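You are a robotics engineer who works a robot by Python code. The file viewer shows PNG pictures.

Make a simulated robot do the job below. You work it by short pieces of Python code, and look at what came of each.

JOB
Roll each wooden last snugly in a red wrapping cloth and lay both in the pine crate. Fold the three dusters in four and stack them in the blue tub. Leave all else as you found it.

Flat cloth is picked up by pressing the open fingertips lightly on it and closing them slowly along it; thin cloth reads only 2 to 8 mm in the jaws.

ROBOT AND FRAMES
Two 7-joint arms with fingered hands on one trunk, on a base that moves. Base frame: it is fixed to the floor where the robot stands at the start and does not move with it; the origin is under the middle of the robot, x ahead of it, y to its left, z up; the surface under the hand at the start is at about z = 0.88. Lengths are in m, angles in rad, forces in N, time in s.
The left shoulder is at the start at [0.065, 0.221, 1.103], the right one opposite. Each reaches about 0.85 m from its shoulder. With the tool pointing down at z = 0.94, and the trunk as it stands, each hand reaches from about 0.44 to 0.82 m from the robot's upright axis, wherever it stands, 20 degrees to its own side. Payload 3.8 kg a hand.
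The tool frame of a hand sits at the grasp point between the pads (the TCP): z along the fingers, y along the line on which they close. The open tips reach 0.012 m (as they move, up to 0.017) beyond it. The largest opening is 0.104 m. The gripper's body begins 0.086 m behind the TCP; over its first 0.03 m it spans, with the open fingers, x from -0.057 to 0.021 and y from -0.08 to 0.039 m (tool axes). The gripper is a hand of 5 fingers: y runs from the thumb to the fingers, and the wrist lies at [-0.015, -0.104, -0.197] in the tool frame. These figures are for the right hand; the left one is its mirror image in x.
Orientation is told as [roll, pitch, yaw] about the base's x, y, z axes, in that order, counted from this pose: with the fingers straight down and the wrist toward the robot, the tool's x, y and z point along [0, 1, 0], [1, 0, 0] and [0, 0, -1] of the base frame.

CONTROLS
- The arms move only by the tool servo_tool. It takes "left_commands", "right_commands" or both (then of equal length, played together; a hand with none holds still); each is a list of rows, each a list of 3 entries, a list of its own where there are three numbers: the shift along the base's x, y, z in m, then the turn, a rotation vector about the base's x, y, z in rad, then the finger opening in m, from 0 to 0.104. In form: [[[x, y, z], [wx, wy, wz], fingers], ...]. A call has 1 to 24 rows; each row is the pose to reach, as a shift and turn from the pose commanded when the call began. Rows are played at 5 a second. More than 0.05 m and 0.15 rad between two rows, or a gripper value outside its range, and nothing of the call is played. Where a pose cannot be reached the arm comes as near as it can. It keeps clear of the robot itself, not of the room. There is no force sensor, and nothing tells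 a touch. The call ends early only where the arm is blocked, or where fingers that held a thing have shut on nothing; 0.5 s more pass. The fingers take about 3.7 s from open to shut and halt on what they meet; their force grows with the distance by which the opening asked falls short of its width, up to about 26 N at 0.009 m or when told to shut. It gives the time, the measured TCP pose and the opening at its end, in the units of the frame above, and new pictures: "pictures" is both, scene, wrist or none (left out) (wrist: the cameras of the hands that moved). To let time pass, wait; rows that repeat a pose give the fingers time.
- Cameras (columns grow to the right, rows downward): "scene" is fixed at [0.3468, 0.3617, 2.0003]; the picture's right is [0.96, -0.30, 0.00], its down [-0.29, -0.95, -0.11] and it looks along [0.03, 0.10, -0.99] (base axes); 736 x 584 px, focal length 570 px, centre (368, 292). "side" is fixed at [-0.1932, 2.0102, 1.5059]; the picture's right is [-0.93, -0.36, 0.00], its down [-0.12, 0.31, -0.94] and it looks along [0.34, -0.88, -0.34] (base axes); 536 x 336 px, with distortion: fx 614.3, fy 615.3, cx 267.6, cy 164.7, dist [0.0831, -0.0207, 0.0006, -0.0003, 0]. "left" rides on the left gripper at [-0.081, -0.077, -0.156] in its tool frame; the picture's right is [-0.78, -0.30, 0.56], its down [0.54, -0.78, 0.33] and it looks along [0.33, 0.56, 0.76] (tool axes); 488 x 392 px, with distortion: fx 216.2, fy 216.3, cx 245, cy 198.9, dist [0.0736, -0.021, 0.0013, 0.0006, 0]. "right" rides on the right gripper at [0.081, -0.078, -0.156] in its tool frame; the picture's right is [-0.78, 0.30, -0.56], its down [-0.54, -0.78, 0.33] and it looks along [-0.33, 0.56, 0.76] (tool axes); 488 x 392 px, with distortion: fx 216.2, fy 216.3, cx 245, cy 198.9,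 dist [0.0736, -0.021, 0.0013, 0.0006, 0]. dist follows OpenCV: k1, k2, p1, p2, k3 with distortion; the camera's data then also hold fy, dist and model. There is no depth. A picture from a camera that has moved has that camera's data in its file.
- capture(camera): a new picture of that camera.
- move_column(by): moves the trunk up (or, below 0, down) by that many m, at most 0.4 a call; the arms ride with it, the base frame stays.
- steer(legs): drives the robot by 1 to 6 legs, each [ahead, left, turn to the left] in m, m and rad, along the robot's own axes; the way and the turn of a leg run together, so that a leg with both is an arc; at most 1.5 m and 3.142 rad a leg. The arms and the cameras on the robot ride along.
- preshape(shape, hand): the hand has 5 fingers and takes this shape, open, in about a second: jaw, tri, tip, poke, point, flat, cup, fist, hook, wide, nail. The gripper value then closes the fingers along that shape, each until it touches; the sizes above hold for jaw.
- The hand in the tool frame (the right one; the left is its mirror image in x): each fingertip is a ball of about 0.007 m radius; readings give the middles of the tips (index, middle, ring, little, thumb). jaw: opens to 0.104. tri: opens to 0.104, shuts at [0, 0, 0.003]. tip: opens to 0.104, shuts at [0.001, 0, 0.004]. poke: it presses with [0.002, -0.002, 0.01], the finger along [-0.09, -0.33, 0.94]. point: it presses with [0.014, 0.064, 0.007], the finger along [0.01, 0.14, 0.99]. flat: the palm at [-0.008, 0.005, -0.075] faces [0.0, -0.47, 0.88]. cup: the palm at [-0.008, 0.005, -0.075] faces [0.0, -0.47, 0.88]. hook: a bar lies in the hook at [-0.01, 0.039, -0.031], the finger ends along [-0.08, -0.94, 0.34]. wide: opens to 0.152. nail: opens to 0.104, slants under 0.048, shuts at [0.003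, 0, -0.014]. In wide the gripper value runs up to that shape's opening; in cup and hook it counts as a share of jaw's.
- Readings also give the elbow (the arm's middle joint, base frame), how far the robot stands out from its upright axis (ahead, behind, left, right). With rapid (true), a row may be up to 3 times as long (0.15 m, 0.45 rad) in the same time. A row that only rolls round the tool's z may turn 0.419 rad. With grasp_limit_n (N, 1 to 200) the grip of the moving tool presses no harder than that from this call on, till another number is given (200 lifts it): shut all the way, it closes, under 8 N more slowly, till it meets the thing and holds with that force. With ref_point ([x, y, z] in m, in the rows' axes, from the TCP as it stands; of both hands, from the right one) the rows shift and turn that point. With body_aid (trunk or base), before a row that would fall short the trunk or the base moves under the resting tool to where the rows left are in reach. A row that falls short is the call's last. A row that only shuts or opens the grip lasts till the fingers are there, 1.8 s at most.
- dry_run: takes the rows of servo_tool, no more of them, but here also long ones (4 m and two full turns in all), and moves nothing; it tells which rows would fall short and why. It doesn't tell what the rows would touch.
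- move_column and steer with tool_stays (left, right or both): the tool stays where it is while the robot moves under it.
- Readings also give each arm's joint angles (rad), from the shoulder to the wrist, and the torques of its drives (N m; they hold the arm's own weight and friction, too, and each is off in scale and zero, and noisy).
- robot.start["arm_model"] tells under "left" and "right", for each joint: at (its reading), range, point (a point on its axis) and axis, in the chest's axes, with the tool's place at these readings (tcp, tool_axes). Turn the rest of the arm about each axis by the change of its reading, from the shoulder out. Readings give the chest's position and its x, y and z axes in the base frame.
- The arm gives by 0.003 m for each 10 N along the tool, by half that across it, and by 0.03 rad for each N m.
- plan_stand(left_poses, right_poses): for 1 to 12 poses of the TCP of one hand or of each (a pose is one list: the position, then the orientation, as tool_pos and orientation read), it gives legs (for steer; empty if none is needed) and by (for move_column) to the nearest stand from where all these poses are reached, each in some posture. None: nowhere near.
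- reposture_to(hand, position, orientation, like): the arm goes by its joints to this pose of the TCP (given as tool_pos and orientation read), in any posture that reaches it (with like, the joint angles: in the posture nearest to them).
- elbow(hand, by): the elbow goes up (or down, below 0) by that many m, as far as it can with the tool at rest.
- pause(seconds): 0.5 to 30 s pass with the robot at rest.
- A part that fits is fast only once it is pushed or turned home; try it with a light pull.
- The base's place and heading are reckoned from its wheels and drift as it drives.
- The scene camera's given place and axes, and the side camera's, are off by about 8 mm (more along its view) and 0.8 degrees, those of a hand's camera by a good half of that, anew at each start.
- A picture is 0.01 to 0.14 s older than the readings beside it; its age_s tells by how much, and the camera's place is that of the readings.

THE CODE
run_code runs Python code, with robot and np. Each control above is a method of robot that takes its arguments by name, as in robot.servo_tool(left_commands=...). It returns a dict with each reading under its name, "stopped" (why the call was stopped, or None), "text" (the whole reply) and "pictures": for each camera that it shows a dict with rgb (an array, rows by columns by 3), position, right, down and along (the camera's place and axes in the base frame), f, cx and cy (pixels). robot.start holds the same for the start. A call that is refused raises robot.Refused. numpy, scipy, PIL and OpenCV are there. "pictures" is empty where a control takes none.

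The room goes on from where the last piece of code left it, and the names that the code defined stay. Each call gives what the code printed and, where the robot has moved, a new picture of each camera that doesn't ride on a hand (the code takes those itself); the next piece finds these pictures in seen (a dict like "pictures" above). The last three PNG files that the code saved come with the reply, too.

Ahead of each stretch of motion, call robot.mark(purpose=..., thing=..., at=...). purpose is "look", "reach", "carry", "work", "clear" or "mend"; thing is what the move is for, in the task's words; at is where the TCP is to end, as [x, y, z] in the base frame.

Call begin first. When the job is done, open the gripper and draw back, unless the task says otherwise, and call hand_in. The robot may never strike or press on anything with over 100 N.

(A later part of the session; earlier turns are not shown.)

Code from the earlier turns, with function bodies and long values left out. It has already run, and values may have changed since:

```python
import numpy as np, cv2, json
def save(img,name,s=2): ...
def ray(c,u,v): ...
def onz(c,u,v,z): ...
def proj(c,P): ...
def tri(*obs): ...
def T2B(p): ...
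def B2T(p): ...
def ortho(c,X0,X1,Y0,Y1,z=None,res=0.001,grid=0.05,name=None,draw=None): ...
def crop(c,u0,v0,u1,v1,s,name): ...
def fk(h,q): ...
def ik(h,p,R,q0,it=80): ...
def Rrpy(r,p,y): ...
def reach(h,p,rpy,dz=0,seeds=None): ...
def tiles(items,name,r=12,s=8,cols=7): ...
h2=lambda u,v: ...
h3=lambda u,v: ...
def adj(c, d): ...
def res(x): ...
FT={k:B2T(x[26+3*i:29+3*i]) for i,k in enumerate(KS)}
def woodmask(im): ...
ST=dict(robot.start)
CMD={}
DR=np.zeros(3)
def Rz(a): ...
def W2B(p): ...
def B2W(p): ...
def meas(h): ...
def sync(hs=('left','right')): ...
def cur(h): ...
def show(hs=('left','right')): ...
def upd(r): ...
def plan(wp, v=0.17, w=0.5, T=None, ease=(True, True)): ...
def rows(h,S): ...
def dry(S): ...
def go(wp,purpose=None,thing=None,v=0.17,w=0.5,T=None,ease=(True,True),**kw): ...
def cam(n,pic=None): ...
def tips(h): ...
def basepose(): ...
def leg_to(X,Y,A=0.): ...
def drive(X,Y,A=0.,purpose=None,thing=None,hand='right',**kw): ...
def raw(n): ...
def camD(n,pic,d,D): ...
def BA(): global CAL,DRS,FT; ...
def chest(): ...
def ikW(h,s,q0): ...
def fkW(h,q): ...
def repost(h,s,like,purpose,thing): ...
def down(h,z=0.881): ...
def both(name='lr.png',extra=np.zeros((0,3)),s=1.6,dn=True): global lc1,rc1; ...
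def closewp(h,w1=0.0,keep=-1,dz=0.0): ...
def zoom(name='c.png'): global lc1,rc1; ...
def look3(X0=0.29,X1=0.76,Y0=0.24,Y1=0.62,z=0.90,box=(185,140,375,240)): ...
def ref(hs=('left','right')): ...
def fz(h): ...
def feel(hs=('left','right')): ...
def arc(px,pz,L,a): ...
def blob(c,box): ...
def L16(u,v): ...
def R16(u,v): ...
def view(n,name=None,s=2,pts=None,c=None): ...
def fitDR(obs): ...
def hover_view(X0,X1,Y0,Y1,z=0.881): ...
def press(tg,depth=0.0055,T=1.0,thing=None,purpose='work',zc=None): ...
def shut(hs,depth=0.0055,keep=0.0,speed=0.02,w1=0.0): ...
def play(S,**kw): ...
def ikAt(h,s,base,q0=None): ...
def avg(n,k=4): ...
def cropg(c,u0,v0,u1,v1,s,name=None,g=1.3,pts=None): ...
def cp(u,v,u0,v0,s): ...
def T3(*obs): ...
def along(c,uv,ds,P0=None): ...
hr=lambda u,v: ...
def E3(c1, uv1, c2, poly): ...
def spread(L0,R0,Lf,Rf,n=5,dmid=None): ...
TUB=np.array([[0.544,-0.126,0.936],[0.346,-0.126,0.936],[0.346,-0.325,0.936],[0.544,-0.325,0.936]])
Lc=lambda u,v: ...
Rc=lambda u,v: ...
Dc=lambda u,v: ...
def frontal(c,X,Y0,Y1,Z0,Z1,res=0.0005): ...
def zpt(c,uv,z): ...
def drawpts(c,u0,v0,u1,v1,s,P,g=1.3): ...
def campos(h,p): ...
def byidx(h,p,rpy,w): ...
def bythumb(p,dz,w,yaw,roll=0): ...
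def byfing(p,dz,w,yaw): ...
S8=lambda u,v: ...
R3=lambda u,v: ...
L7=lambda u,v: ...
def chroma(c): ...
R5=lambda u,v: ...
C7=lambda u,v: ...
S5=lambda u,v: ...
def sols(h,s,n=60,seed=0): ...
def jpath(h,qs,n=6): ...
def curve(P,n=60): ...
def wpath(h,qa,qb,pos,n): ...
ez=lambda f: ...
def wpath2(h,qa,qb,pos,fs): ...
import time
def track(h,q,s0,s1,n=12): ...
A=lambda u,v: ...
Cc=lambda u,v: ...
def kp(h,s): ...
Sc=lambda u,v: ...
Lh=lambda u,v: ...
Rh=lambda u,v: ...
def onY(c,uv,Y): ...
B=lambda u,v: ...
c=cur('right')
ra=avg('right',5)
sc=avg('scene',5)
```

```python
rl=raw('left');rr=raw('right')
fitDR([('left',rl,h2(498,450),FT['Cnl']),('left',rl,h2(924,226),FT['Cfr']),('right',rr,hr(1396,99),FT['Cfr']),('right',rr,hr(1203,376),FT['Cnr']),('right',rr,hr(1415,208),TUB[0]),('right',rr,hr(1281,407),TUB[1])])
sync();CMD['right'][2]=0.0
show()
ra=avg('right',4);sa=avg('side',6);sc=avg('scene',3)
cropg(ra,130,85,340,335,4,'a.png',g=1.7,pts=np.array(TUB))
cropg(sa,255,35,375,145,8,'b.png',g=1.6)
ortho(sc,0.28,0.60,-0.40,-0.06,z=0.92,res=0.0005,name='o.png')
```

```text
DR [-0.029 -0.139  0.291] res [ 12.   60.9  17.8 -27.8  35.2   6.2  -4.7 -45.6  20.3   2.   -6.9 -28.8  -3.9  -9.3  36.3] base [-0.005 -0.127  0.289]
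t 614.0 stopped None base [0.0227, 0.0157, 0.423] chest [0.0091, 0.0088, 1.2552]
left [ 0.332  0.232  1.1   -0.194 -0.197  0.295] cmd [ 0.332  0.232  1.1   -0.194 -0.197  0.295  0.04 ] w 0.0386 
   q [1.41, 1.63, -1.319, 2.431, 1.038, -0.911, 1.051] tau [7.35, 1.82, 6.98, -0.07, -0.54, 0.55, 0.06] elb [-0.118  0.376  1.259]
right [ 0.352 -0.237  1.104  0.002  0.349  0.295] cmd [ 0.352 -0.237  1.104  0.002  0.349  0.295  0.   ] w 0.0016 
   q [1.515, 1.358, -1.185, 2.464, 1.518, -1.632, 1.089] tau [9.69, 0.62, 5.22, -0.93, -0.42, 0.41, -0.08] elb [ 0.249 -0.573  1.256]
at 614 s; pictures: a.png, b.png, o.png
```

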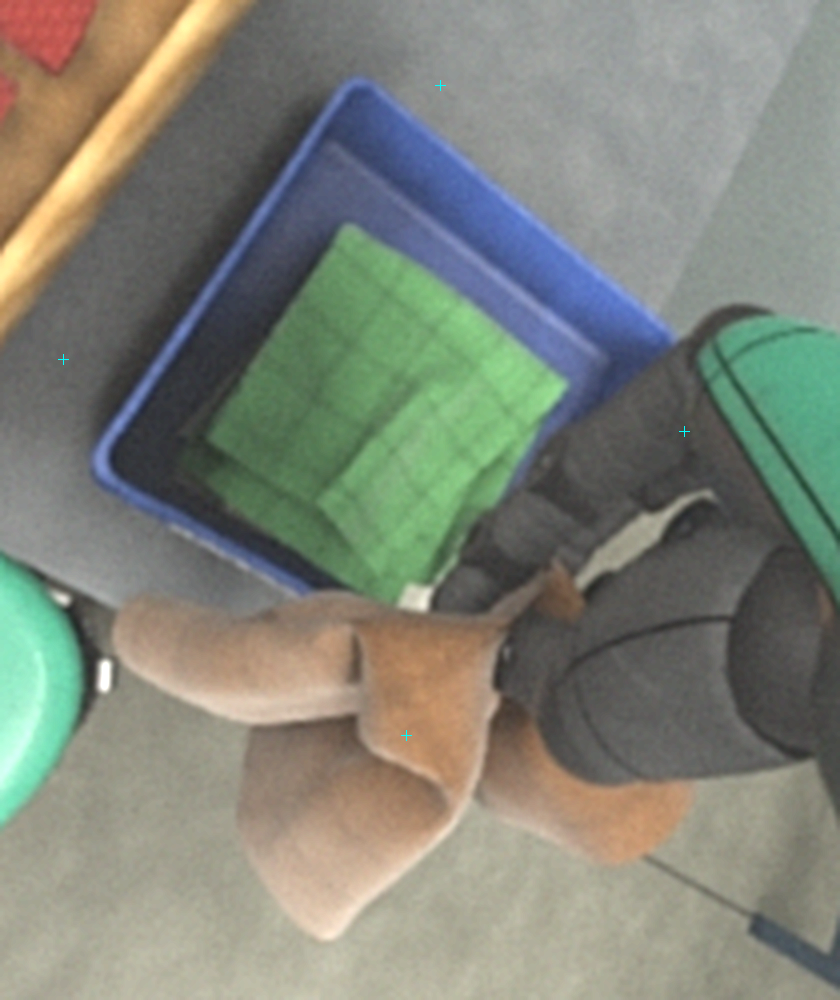

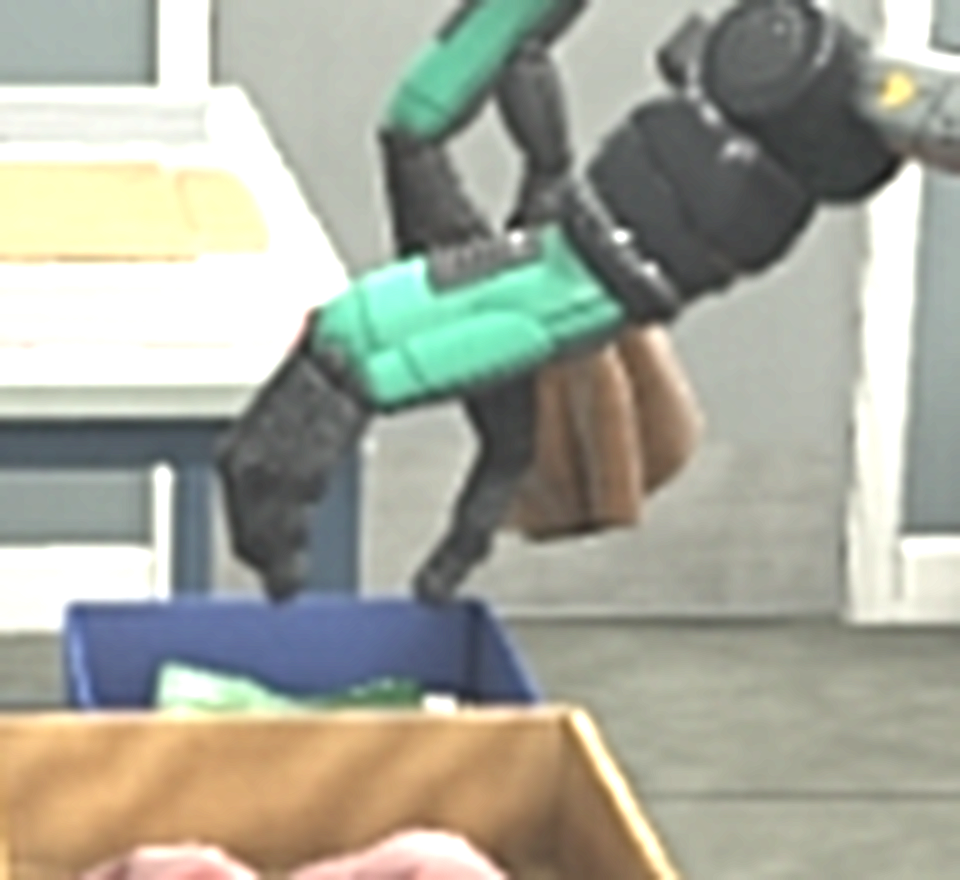

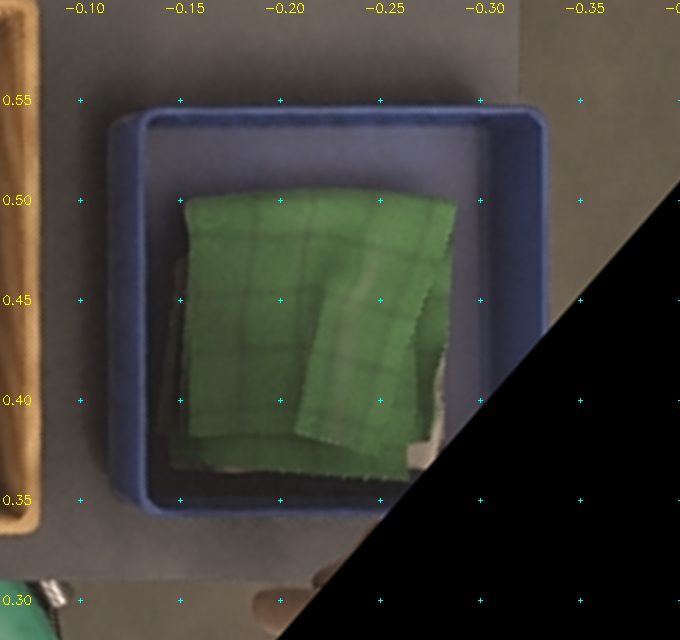

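```python
DR[:]=[0.0265,0.0079,-0.022]
fitDR([('left',rl,h2(498,450),FT['Cfl']),('left',rl,h2(924,226),FT['Cfr']),('right',rr,hr(1396,99),FT['Cfr']),('right',rr,hr(1203,376),FT['Cnr']),('right',rr,hr(1415,208),TUB[0]),('right',rr,hr(1281,407),TUB[1])])
sync();CMD['right'][2]=0.0
show()
ra=avg('right',4)
cropg(ra,130,85,340,335,4,'a.png',g=1.7,pts=np.array(TUB))
B=lambda u,v:cp(u,v,255,35,8)
print([onY(sa,B(*u),y) for u,y in [((535,540),-0.17),((635,522),-0.15),((700,420),-0.2),((645,492),-0.2),((165,665),-0.28),((400,682),-0.27)]])
```

```text
DR [ 0.015  0.01  -0.026] res [ 1.   1.1  3.4  0.3  0.3 -2.7 -2.5 -1.8  0.8 -1.3  2.2 -0.1 -0.8  0.1 -0.5] base [ 0.042  0.014 -0.028]
t 614.0 stopped None base [0.0227, 0.0157, 0.423] chest [0.0091, 0.0088, 1.2552]
left [ 0.474  0.25   1.1   -0.194 -0.197 -0.022] cmd [ 0.474  0.25   1.1   -0.194 -0.197 -0.022  0.04 ] w 0.0386 
   q [1.41, 1.63, -1.319, 2.431, 1.038, -0.911, 1.051] tau [7.35, 1.82, 6.98, -0.07, -0.54, 0.55, 0.06] elb [0.091 0.528 1.259]
right [ 0.346 -0.202  1.104  0.002  0.349 -0.022] cmd [ 0.346 -0.202  1.104  0.002  0.349 -0.022  0.   ] w 0.0016 
   q [1.515, 1.358, -1.185, 2.464, 1.518, -1.632, 1.089] tau [9.69, 0.62, 5.22, -0.93, -0.42, 0.41, -0.08] elb [ 0.144 -0.489  1.256]
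[array([ 0.347, -0.17 ,  1.   ]), array([ 0.307, -0.15 ,  1.013]), array([ 0.272, -0.2  ,  1.046]), array([ 0.295, -0.2  ,  1.014]), array([ 0.501, -0.28 ,  0.916]), array([ 0.393, -0.27 ,  0.909])]
at 614 s; pictures: a.png
```

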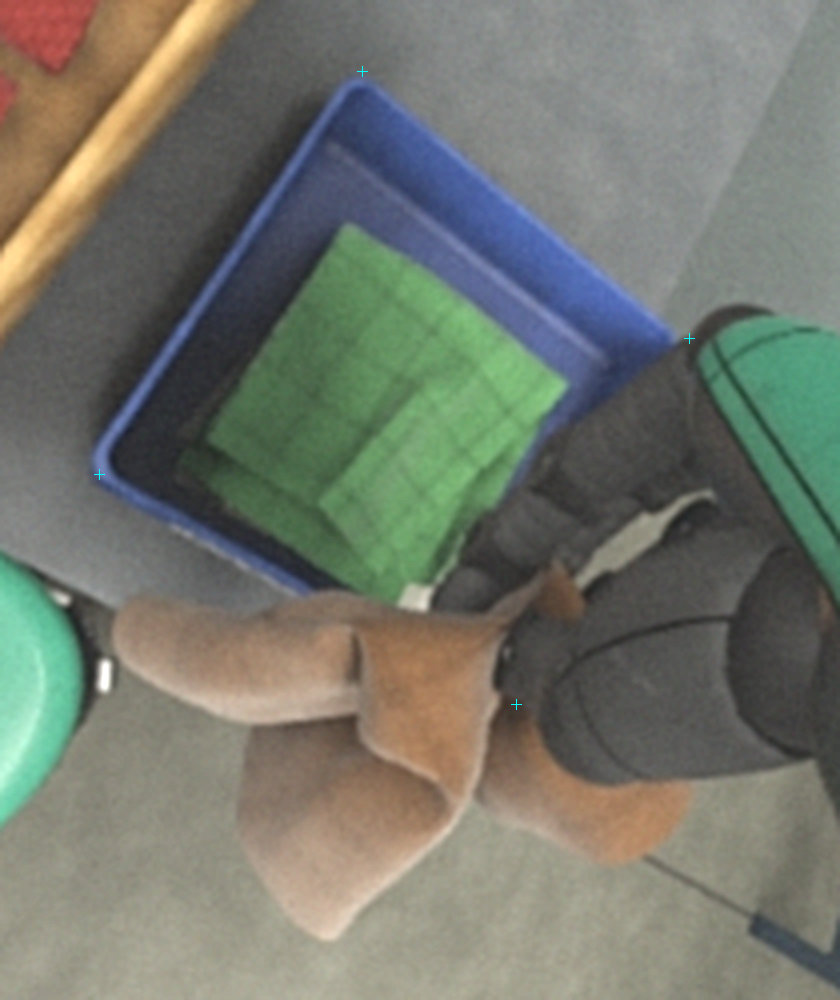

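```python
Rc=lambda u,v:cp(u,v,130,85,4)
m=meas('right')[:3]
for n,u,zs in [('lobe2 tip',(325,938),(1.03,1.045,1.06)),('lobe2 left',(240,820),(1.01,1.03)),('lobe1 tip',(115,635),(1.01,1.03)),('ridge end',(358,625),(1.10,1.11,1.12)),('kink1',(362,740),(1.09,1.11)),('kink2',(452,800),(1.08,1.1)),('lobe3',(610,862),(1.02,1.04,1.06)),('lobe3b',(690,800),(1.04,1.07)),('valley',(482,795),(1.0,1.02))]:
    print(n,[(np.ravel(zpt(ra,Rc(*u),z))-m).round(3) for z in zs])
print(T3((ra,Rc(325,938)),(sa,B(700,420))),T3((ra,Rc(115,635)),(sa,B(630,522))))
```

```text
lobe2 tip [array([-0.086, -0.042, -0.074]), array([-0.082, -0.034, -0.059]), array([-0.078, -0.027, -0.044])]
lobe2 left [array([-0.072, -0.009, -0.094]), array([-0.068, -0.003, -0.074])]
lobe1 tip [array([-0.041,  0.05 , -0.094]), array([-0.039,  0.053, -0.074])]
ridge end [array([-0.01 ,  0.019, -0.004]), array([-0.01 ,  0.022,  0.006]), array([-0.01 ,  0.026,  0.016])]
kink1 [array([-0.031,  0.001, -0.014]), array([-0.029,  0.01 ,  0.006])]
kink2 [array([-0.035, -0.032, -0.024]), array([-0.033, -0.02 , -0.004])]
lobe3 [array([-0.035, -0.132, -0.084]), array([-0.033, -0.116, -0.064]), array([-0.032, -0.099, -0.044])]
lobe3b [array([-0.004, -0.136, -0.064]), array([-0.006, -0.109, -0.034])]
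valley [array([-0.036, -0.087, -0.104]), array([-0.035, -0.075, -0.084])]
(array([ 0.263, -0.24 ,  1.037]), array([0.002, 0.002])) (array([ 0.307, -0.152,  1.012]), array([0.002, 0.002]))
at 614 s; pictures: none, as the robot has not moved
```

```python
Y=-0.208
wp={'right':[[0.318,Y+0.003,1.065,0,0.45,-0.05],[0.315,Y,1.008,0,0.53,-0.08],[0.352,Y,0.974,0,0.58,-0.08],[0.40,Y,0.960,0,0.55,-0.05],[0.44,Y,0.951,0,0.48,-0.02]]}
S=plan(wp,v=0.08);r=dry(S)
if 'every row' in r['text']:
    robot.mark(purpose='carry',thing='brown duster',at=W2B(S['right'][-1,:3]).tolist());print(play(S))
    show()
    ra=avg('right',4);sa=avg('side',6);sc=avg('scene',3)
    cropg(ra,60,130,360,392,4,'a.png',g=1.7)
    cropg(sa,255,70,355,145,8,'b.png',g=1.6)
    ortho(sc,0.28,0.60,-0.40,-0.06,z=0.93,res=0.0005,name='o.png')
```

```text
DRY 16 every row is in reach
right fingertips at the last pose, as now bent (base frame): [[0.477, -0.007, 0.948], [0.492, -0.016, 0.937], [0.492, -0.034, 0.948], [0.505, -0.045, 0.959], [0.485, -0.019, 0.951]]
True
t 618.0 stopped None base [0.0227, 0.0157, 0.423] chest [0.0091, 0.0096, 1.2544]
left [ 0.474  0.251  1.1   -0.196 -0.197 -0.022] cmd [ 0.474  0.25   1.1   -0.194 -0.197 -0.022  0.04 ] w 0.0386 
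   q [1.412, 1.63, -1.318, 2.433, 1.042, -0.913, 1.049] tau [7.26, 1.47, 6.67, -0.21, -0.47, 0.64, 0.04] elb [0.091 0.528 1.258]
right [ 0.44  -0.208  0.951 -0.002  0.48  -0.022] cmd [ 0.44  -0.208  0.951  0.     0.48  -0.02   0.   ] w 0.0016 
   q [1.278, 1.094, -1.419, 2.007, 1.234, -1.398, 0.922] tau [12.81, 2.33, 7.03, 2.05, -0.33, 0.43, -0.05] elb [ 0.208 -0.457  1.204]
at 618 s; pictures: scene, side, a.png, b.png, o.png
```

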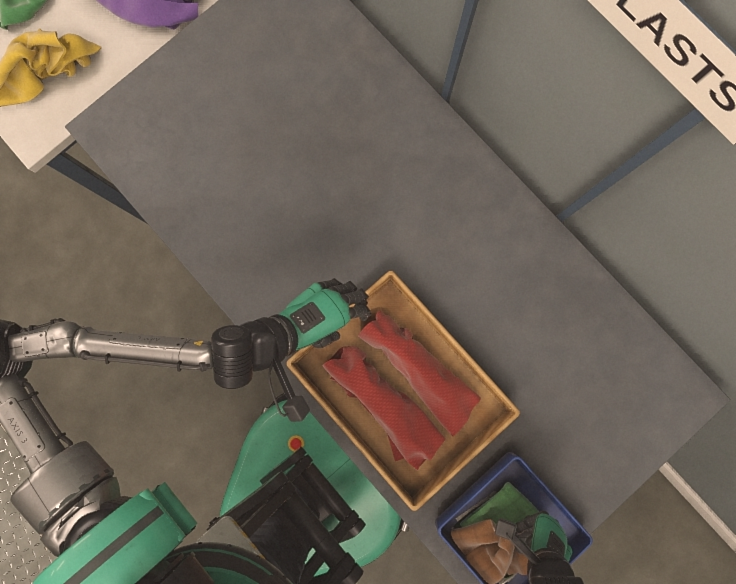

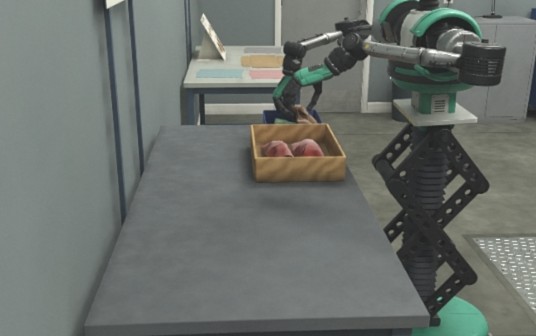

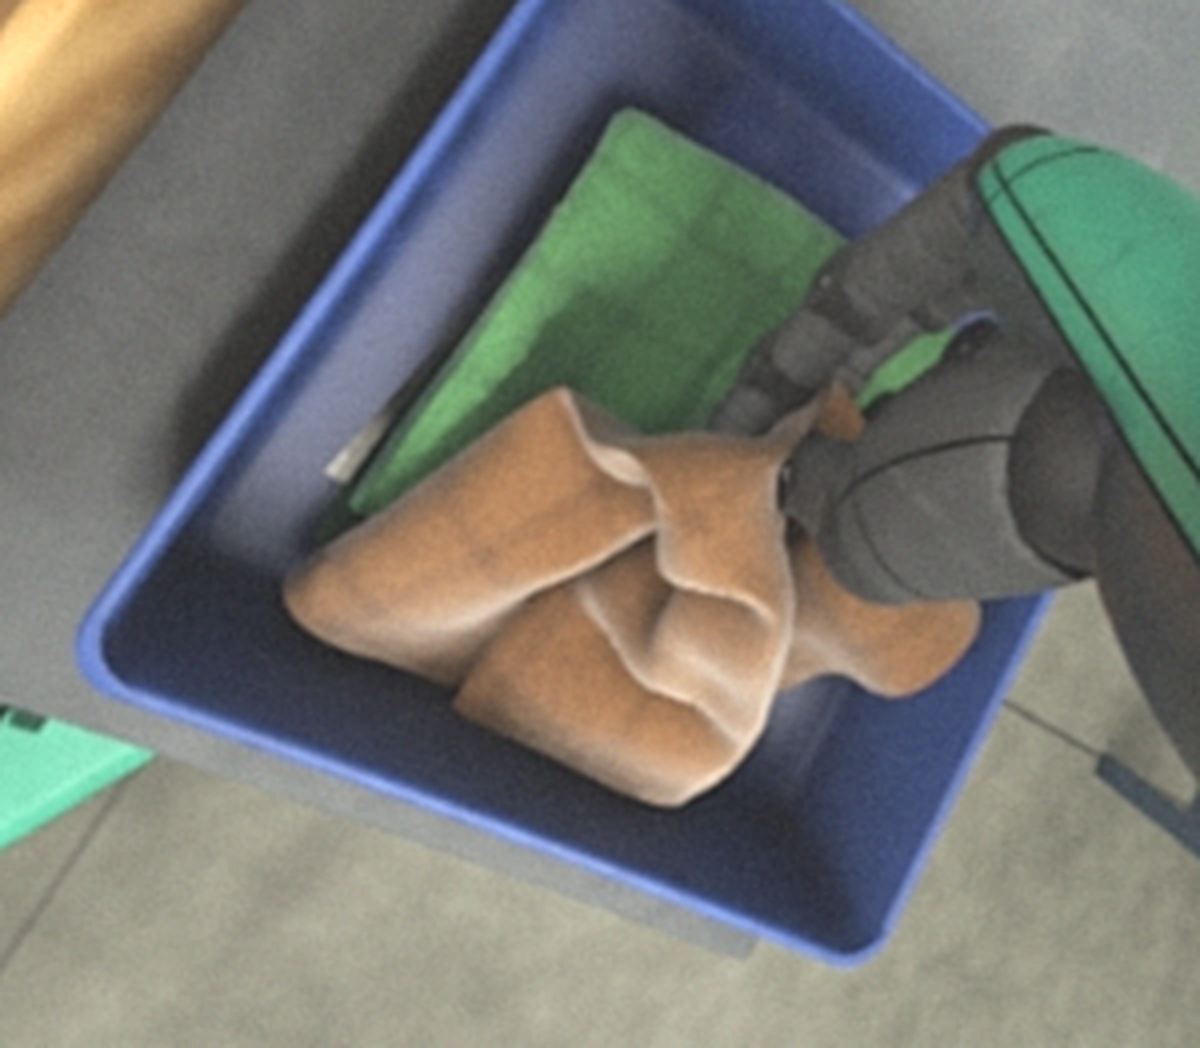

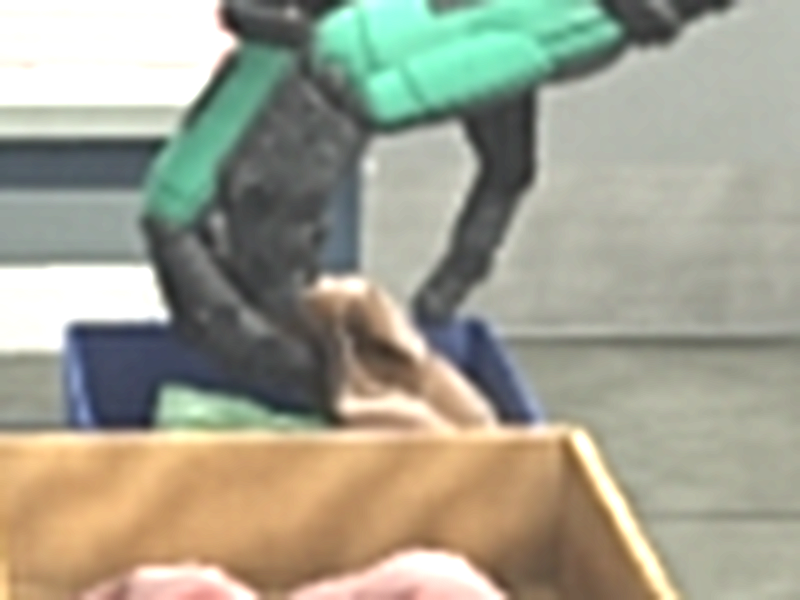

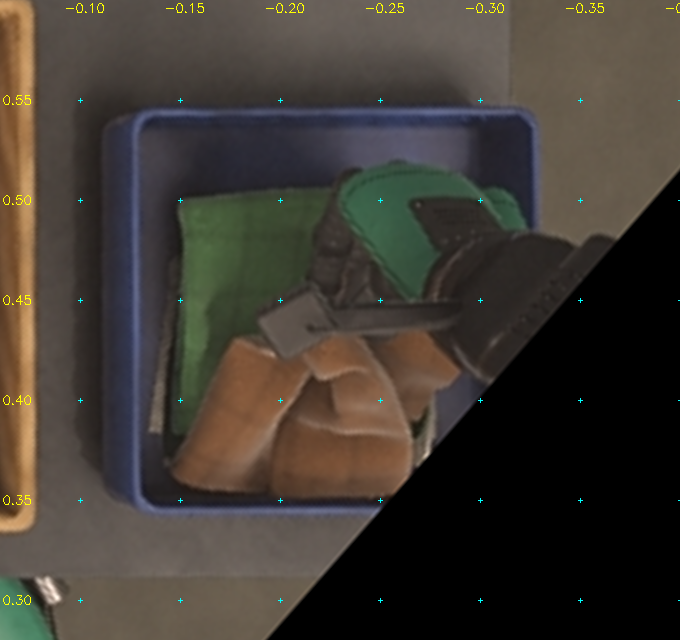

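```python
show()
wp={'right':[[0.432,-0.208,0.99,0,0.42,-0.02],[0.43,-0.20,1.07,0.03,0.3,-0.02],[0.48,-0.13,1.14,0.15,0.1,0],[0.54,-0.05,1.17,0.3,-0.1,0]],
    'left':[[0.472,0.24,1.105,-0.3,-0.18,-0.01],[0.468,0.21,1.115,-0.55,-0.15,0.03],[0.465,0.16,1.125,-0.85,-0.1,0.1],[0.465,0.11,1.125,-1.15,-0.1,0.15]]}
S=plan(wp,v=[0.07,0.12,0.14,0.14])
print([round(float(np.linalg.norm(kp('left',a)[:,None]-kp('right',b)[None],axis=2).min()),3) for a,b in zip(S['left'],S['right'])])
r=dry(S)
if 'every row' in r['text']:
    robot.mark(purpose='mend',thing='brown duster',at=W2B(S['right'][-1,:3]).tolist());print(play(S))
    show();time.sleep(1.5)
    la=avg('left',4);ra=avg('right',4);sa=avg('side',6);sc=avg('scene',3)
    def around(c,P,hw,hh,s,name,g=1.6,pts=None):
        u,v=proj(c,T2B(np.array([P])))[0];H,W=np.asarray(c['rgb']).shape[:2]
        u0=int(np.clip(u-hw,0,W-2*hw));v0=int(np.clip(v-hh,0,H-2*hh));cropg(c,u0,v0,u0+2*hw,v0+2*hh,s,name,g=g,pts=pts);print(name,u0,v0,s);return lambda a,b:cp(a,b,u0,v0,s)
    Pc=meas('right')[:3]+[0,0,-0.04]
    A=around(la,Pc,90,90,5,'a.png');B=around(sa,Pc,40,45,10,'b.png');Rc=around(ra,Pc,110,90,5,'c.png',g=1.8)
```

```text
t 618.0 stopped None base [0.0227, 0.0157, 0.423] chest [0.0091, 0.0096, 1.2544]
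left [ 0.474  0.251  1.1   -0.196 -0.197 -0.022] cmd [ 0.474  0.25   1.1   -0.194 -0.197 -0.022  0.04 ] w 0.0386 
   q [1.412, 1.63, -1.318, 2.433, 1.042, -0.913, 1.049] tau [7.26, 1.47, 6.67, -0.21, -0.47, 0.64, 0.04] elb [0.091 0.528 1.258]
right [ 0.44  -0.208  0.951 -0.002  0.48  -0.022] cmd [ 0.44  -0.208  0.951  0.     0.48  -0.02   0.   ] w 0.0016 
   q [1.278, 1.094, -1.419, 2.007, 1.234, -1.398, 0.922] tau [12.81, 2.33, 7.03, 2.05, -0.33, 0.43, -0.05] elb [ 0.208 -0.457  1.204]
[0.36, 0.358, 0.356, 0.353, 0.35, 0.347, 0.341, 0.328, 0.312, 0.297, 0.264, 0.225, 0.195, 0.182]
DRY 14 every row is in reach
left fingertips at the last pose, as now bent (base frame): [[0.387, 0.297, 1.131], [0.384, 0.303, 1.116], [0.38, 0.313, 1.102], [0.372, 0.328, 1.094], [0.341, 0.269, 1.121]]
right fingertips at the last pose, as now bent (base frame): [[0.5, 0.18, 1.169], [0.518, 0.175, 1.161], [0.515, 0.154, 1.161], [0.523, 0.138, 1.169], [0.506, 0.167, 1.169]]
True
t 621.6 stopped None base [0.0227, 0.0157, 0.423] chest [0.0091, 0.0095, 1.2555]
left [ 0.464  0.111  1.125 -1.148 -0.098  0.151] cmd [ 0.465  0.11   1.125 -1.15  -0.1    0.15   0.04 ] w 0.0386 
   q [1.237, 1.532, -1.468, 2.447, 0.213, -0.264, 2.417] tau [8.4, 2.35, 6.84, 1.73, -0.25, 0.3, -0.05] elb [0.117 0.525 1.242]
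right [ 0.54  -0.049  1.17   0.302 -0.096 -0.001] cmd [ 0.54 -0.05  1.17  0.3  -0.1   0.    0.  ] w 0.0016 
   q [1.532, 0.808, -1.208, 2.035, 1.061, -1.332, 1.278] tau [14.93, 0.33, 6.99, 0.49, -0.79, 0.84, -0.06] elb [ 0.279 -0.404  1.245]
a.png 243 112 5
b.png 228 26 10
c.png 120 166 5
at 622 s; pictures: scene, side, a.png, b.png, c.png
```

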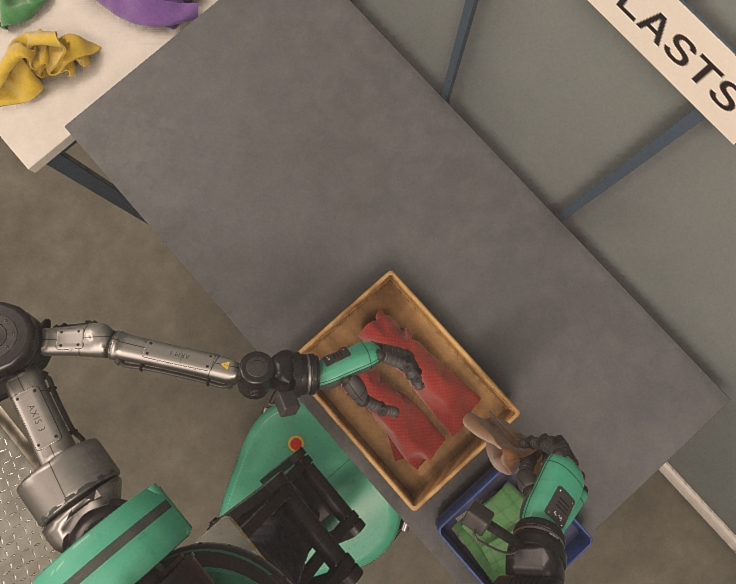

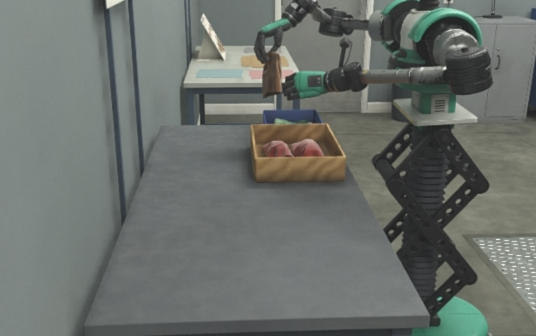

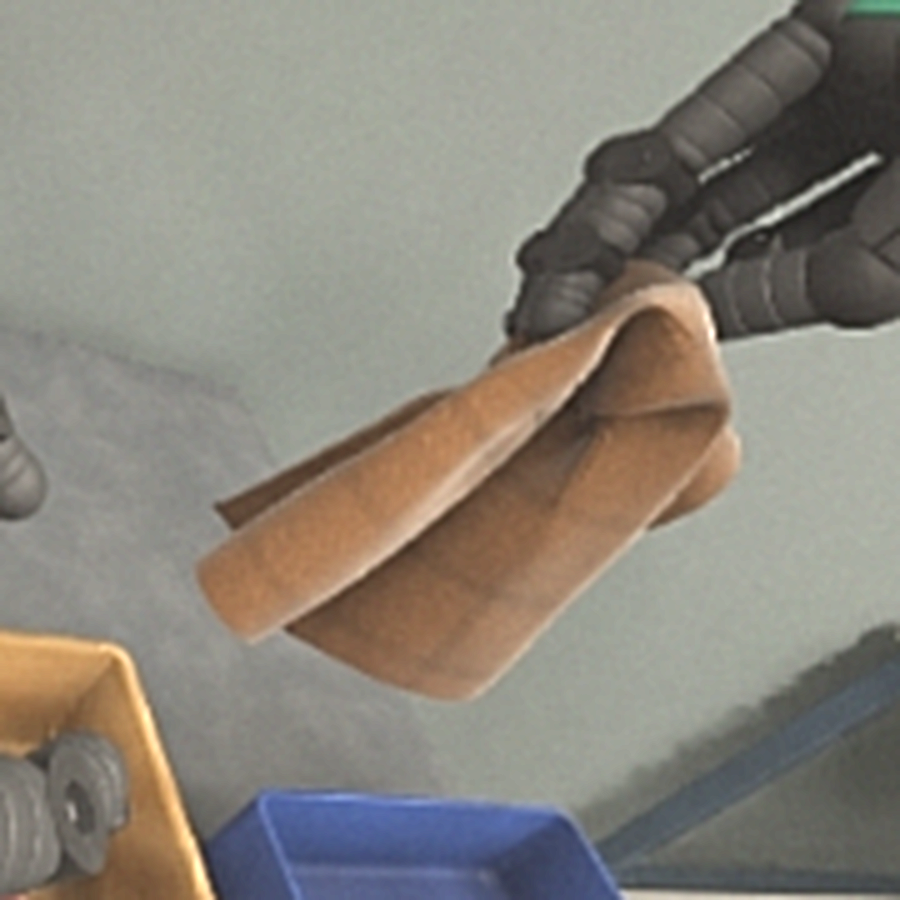

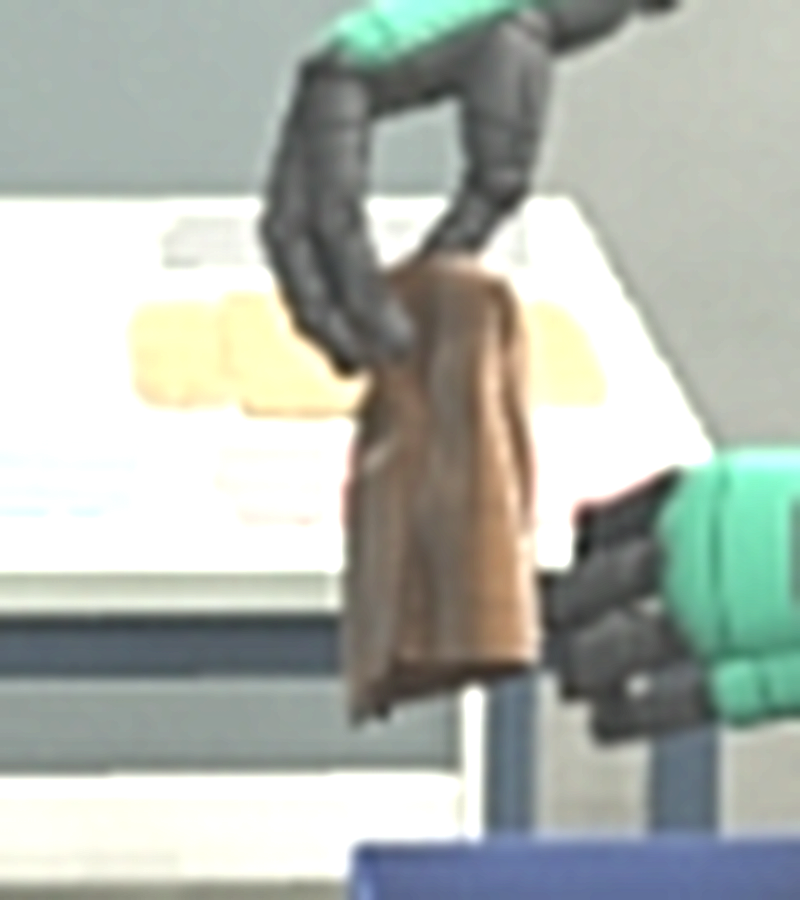

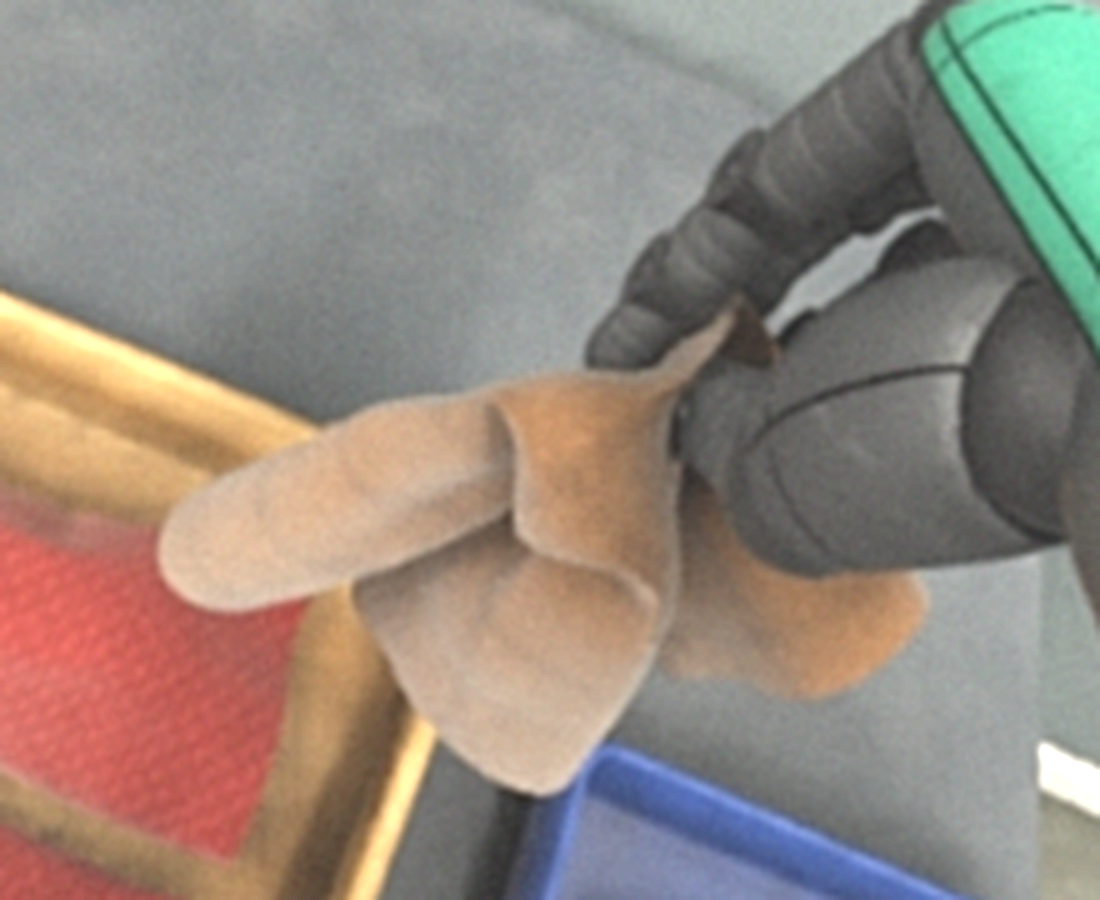

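```python
m=meas('right')[:3]
def match(c1,f1,uv,c2,f2,cv):
    R_=[T3((c1,f1(*uv)),(c2,f2(*p))) for p in cv];e=np.array([np.max(np.abs(r[1])) for r in R_])
    ii=[i for i in range(len(e)) if e[i]<0.002 and e[i]<=e[max(0,i-1)] and e[i]<=e[min(len(e)-1,i+1)]]
    return [(cv[i].round().tolist(),(R_[i][0]-m).round(3).tolist()) for i in ii]
cap=curve([(497,398),(515,440),(520,540),(570,565),(620,575),(655,605)],120)
l1=curve([(497,398),(380,405),(250,465),(165,520),(160,560),(200,603),(250,610),(350,578),(515,510)],250)
l2=curve([(355,590),(390,670),(450,750),(540,797),(580,770),(630,680),(670,610)],200)
l3=curve([(660,660),(680,680),(750,685),(820,698),(890,660),(928,610),(915,575)],150)
for n,uv,cv in [('arch far',(620,310),cap),('arch top',(665,287),cap),('arch near',(705,310),cap),('kink',(727,405),cap),('l1a',(197,572),l1),('l1b',(250,642),l1),('inner',(290,630),l2),('l2mid',(390,680),l2),('l2tip',(465,700),l2),('l3',(738,465),l3)]:
    print(n,match(la,A,uv,ra,Rc,cv))
print('corner',T3((la,A(217,507)),(sa,B(357,722)))[0]-m)
print('l2 side',T3((la,A(465,700)),(sa,B(535,660))),m)
Sc=around(sc,Pc,60,60,8,'c.png',g=1.6)
```

```text
arch far []
arch top []
arch near [([506.0, 419.0], [-0.031, 0.018, 0.033])]
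kink [([524.0, 542.0], [-0.043, 0.008, 0.02]), ([536.0, 548.0], [-0.042, 0.006, 0.02]), ([549.0, 555.0], [-0.042, 0.004, 0.019]), ([565.0, 562.0], [-0.041, 0.002, 0.019]), ([572.0, 565.0], [-0.041, 0.001, 0.018]), ([577.0, 566.0], [-0.04, 0.0, 0.018]), ([579.0, 567.0], [-0.04, -0.0, 0.018]), ([584.0, 568.0], [-0.04, -0.001, 0.018]), ([589.0, 569.0], [-0.039, -0.002, 0.018]), ([591.0, 569.0], [-0.039, -0.002, 0.018]), ([596.0, 570.0], [-0.039, -0.003, 0.017]), ([601.0, 571.0], [-0.039, -0.003, 0.017]), ([606.0, 572.0], [-0.038, -0.004, 0.017]), ([611.0, 573.0], [-0.038, -0.005, 0.017]), ([616.0, 574.0], [-0.038, -0.006, 0.017]), ([621.0, 576.0], [-0.038, -0.006, 0.016])]
l1a [([236.0, 474.0], [-0.011, 0.06, -0.091])]
l1b [([186.0, 588.0], [-0.037, 0.057, -0.086]), ([205.0, 604.0], [-0.036, 0.053, -0.089]), ([304.0, 593.0], [-0.023, 0.035, -0.105]), ([313.0, 590.0], [-0.022, 0.034, -0.106]), ([322.0, 587.0], [-0.02, 0.032, -0.108]), ([332.0, 584.0], [-0.019, 0.03, -0.109]), ([344.0, 580.0], [-0.016, 0.028, -0.111]), ([373.0, 568.0], [-0.011, 0.022, -0.117])]
inner [([355.0, 590.0], [-0.021, 0.025, -0.098])]
l2mid [([411.0, 699.0], [-0.039, 0.004, -0.091]), ([632.0, 676.0], [-0.007, -0.053, -0.131])]
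l2tip [([486.0, 769.0], [-0.047, -0.015, -0.086]), ([587.0, 758.0], [-0.035, -0.039, -0.101])]
l3 [([660.0, 660.0], [-0.043, -0.018, 0.006]), ([685.0, 680.0], [-0.043, -0.022, 0.005]), ([687.0, 680.0], [-0.043, -0.023, 0.005]), ([689.0, 681.0], [-0.042, -0.023, 0.005]), ([694.0, 681.0], [-0.042, -0.024, 0.005]), ([696.0, 681.0], [-0.042, -0.024, 0.004]), ([909.0, 634.0], [-0.019, -0.064, -0.007])]
corner [ 0.023  0.031 -0.108]
l2 side (array([ 0.5  , -0.085,  1.064]), array([0.007, 0.007])) [ 0.54  -0.049  1.17 ]
c.png 453 379 8
at 622 s; pictures: c.png
```

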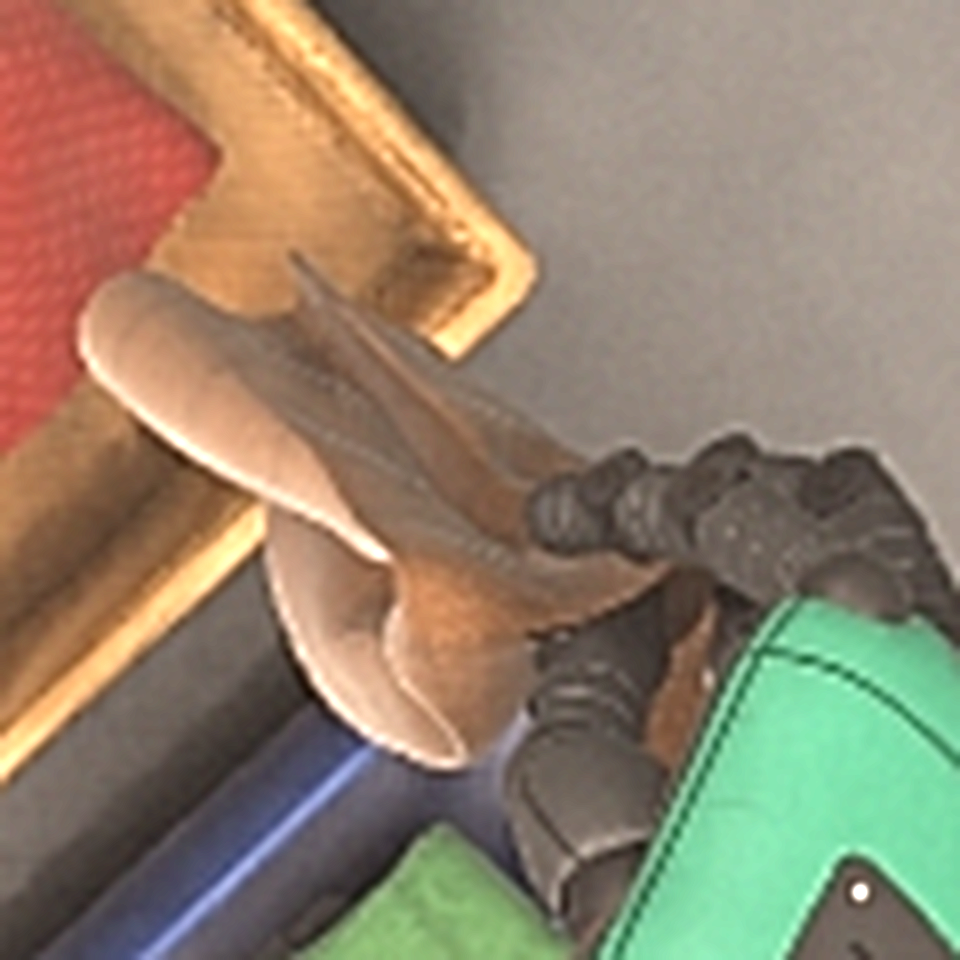

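```python
wp={'left':[[0.495,0.06,1.112,-1.25,-0.03,0.22,0.044],[0.516,0.008,1.100,-1.28,0,0.25,0.044]]}
S=plan(wp,v=0.1)
print([round(float(np.linalg.norm(kp('left',a)[:,None]-kp('right',cur('right'))[None],axis=2).min()),3) for a in S['left']])
r=dry(S)
if 'every row' in r['text']:
    robot.mark(purpose='mend',thing='brown duster',at=W2B(S['left'][-1,:3]).tolist());print(play(S))
    show()
    la=avg('left',4);ra=avg('right',4);sc=avg('scene',4)
    Pc=meas('left')[:3];PT=np.r_[tips('left')[[0,1,4]],[Pc]]
    A=around(la,Pc,80,80,5,'a.png',pts=PT);Sc=around(sc,Pc,50,50,8,'b.png',pts=PT);Rc=around(ra,Pc,80,80,5,'c.png',g=1.8,pts=PT)
```

```text
[0.171, 0.152, 0.133, 0.116, 0.101, 0.094]
DRY 6 every row is in reach
left fingertips at the last pose, as now bent (base frame): [[0.476, 0.23, 1.104], [0.473, 0.234, 1.088], [0.468, 0.241, 1.073], [0.459, 0.254, 1.063], [0.433, 0.198, 1.099]]
True
t 624.0 stopped None base [0.0227, 0.0157, 0.423] chest [0.0091, 0.0092, 1.2558]
left [ 0.516  0.008  1.1   -1.279  0.     0.249] cmd [ 0.516  0.008  1.1   -1.28  -0.     0.25   0.044] w 0.0424 
   q [1.054, 1.033, -1.358, 2.25, -0.03, -0.586, 2.677] tau [12.12, 1.33, 7.47, 2.44, -0.6, 0.22, -0.09] elb [0.227 0.467 1.166]
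right [ 0.54  -0.049  1.17   0.303 -0.098 -0.001] cmd [ 0.54 -0.05  1.17  0.3  -0.1   0.    0.  ] w 0.0016 
   q [1.531, 0.808, -1.208, 2.037, 1.059, -1.33, 1.279] tau [14.88, 0.78, 7.37, 0.35, -0.7, 0.81, -0.12] elb [ 0.279 -0.404  1.245]
a.png 163 156 5
b.png 421 369 8
c.png 83 186 5
at 624 s; pictures: scene, side, a.png, b.png, c.png
```

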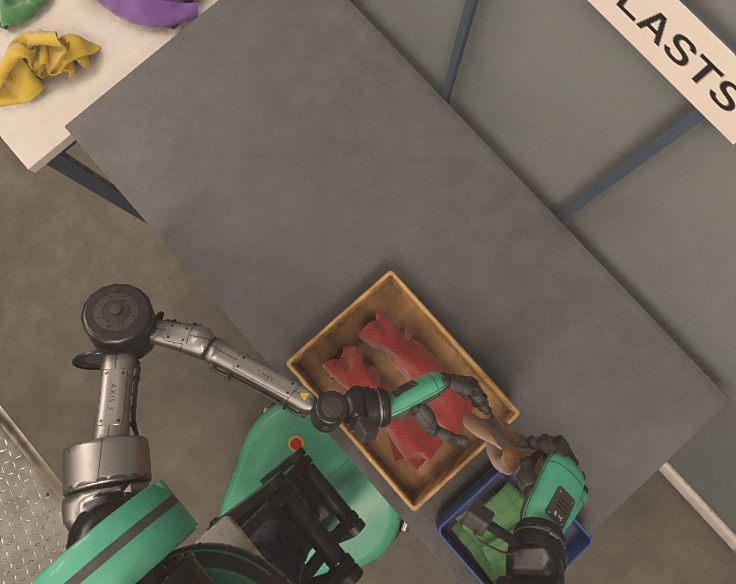

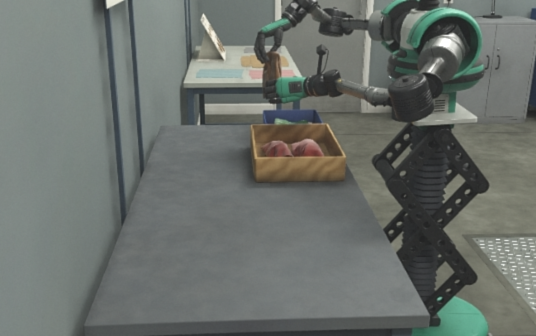

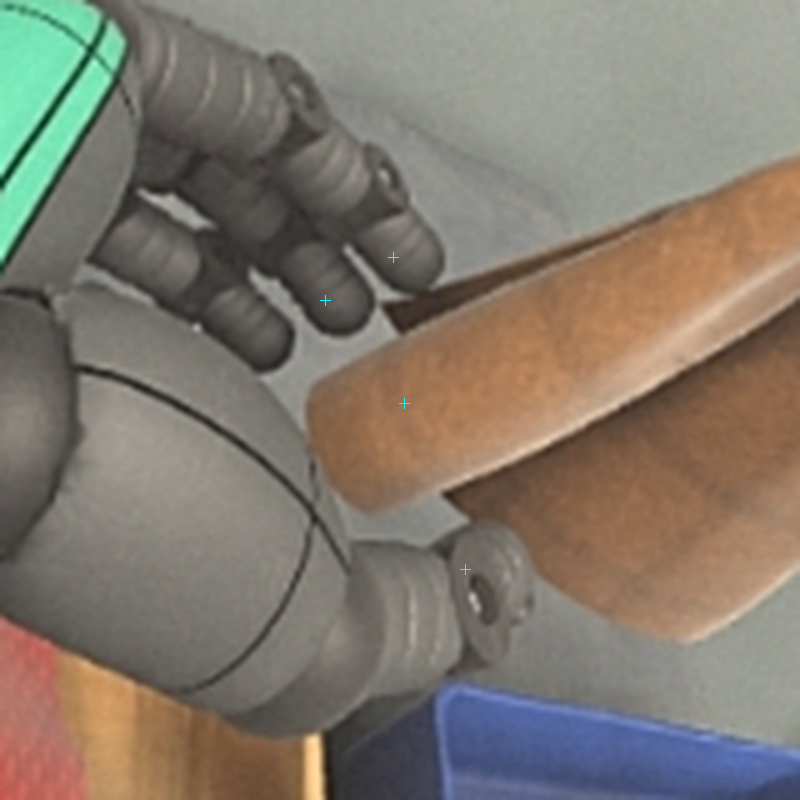

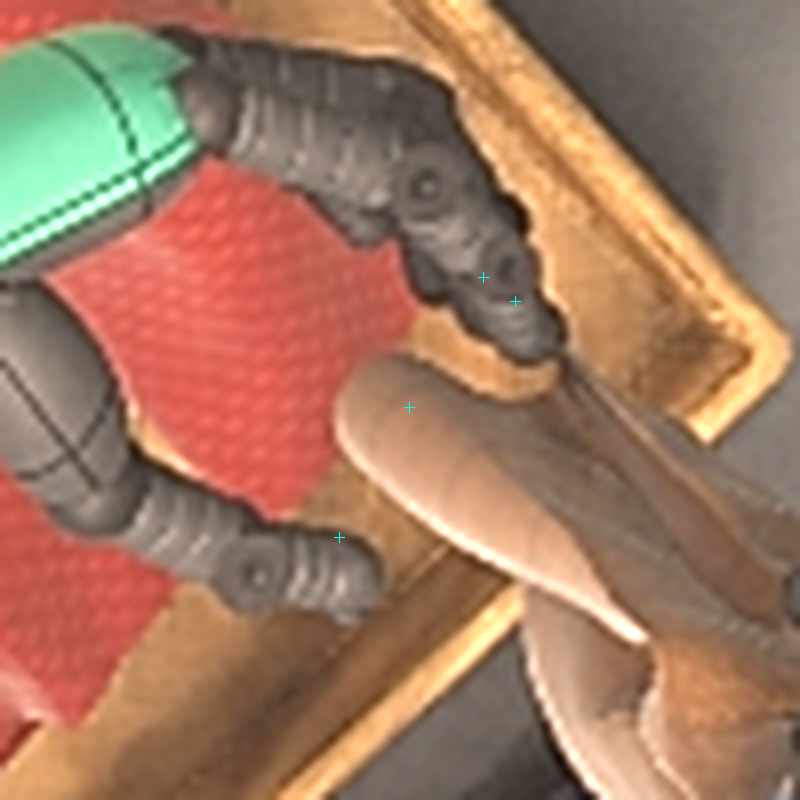

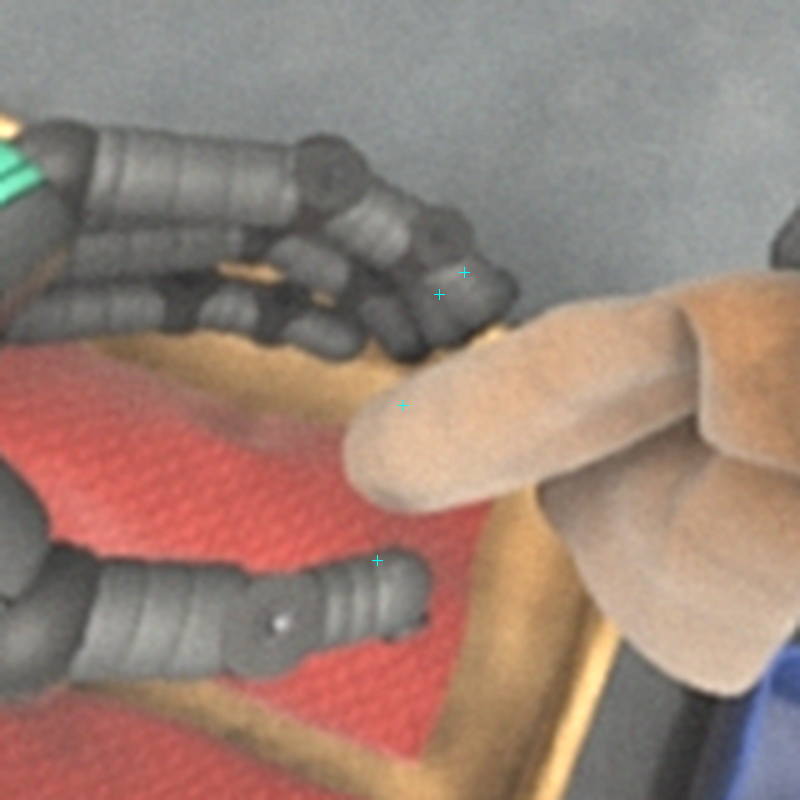

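```python
go({'left':[[0.518,0.001,1.098,None,None,None,0.034],[0.518,0.001,1.098,None,None,None,0.0]]},'mend','brown duster',T=[0.4,1.4])
show()
la=avg('left',4);ra=avg('right',4);sc=avg('scene',4)
Pc=meas('left')[:3]
A=around(la,Pc+[0,-0.02,0.01],90,80,5,'a.png');Sc=around(sc,Pc+[0,-0.02,0.01],55,55,8,'b.png');Rc=around(ra,Pc+[0,-0.02,0.01],90,80,5,'c.png',g=1.8)
```

```text
t 627.0 stopped None base [0.0227, 0.0157, 0.423] chest [0.009, 0.0094, 1.2558]
left [ 0.518  0.001  1.098 -1.279 -0.002  0.249] cmd [ 0.518  0.001  1.098 -1.28  -0.     0.25   0.   ] w 0.0073 
   q [1.051, 1.004, -1.36, 2.234, -0.031, -0.6, 2.67] tau [11.75, 1.81, 7.01, 2.72, -0.63, 0.28, -0.02] elb [0.234 0.462 1.162]
right [ 0.54  -0.049  1.17   0.303 -0.098 -0.001] cmd [ 0.54 -0.05  1.17  0.3  -0.1   0.    0.  ] w 0.0016 
   q [1.531, 0.81, -1.208, 2.037, 1.059, -1.33, 1.279] tau [15.42, 0.21, 6.98, 0.41, -0.7, 0.74, -0.11] elb [ 0.279 -0.404  1.245]
a.png 178 156 5
b.png 430 377 8
c.png 100 191 5
at 628 s; pictures: scene, side, a.png, b.png, c.png
```

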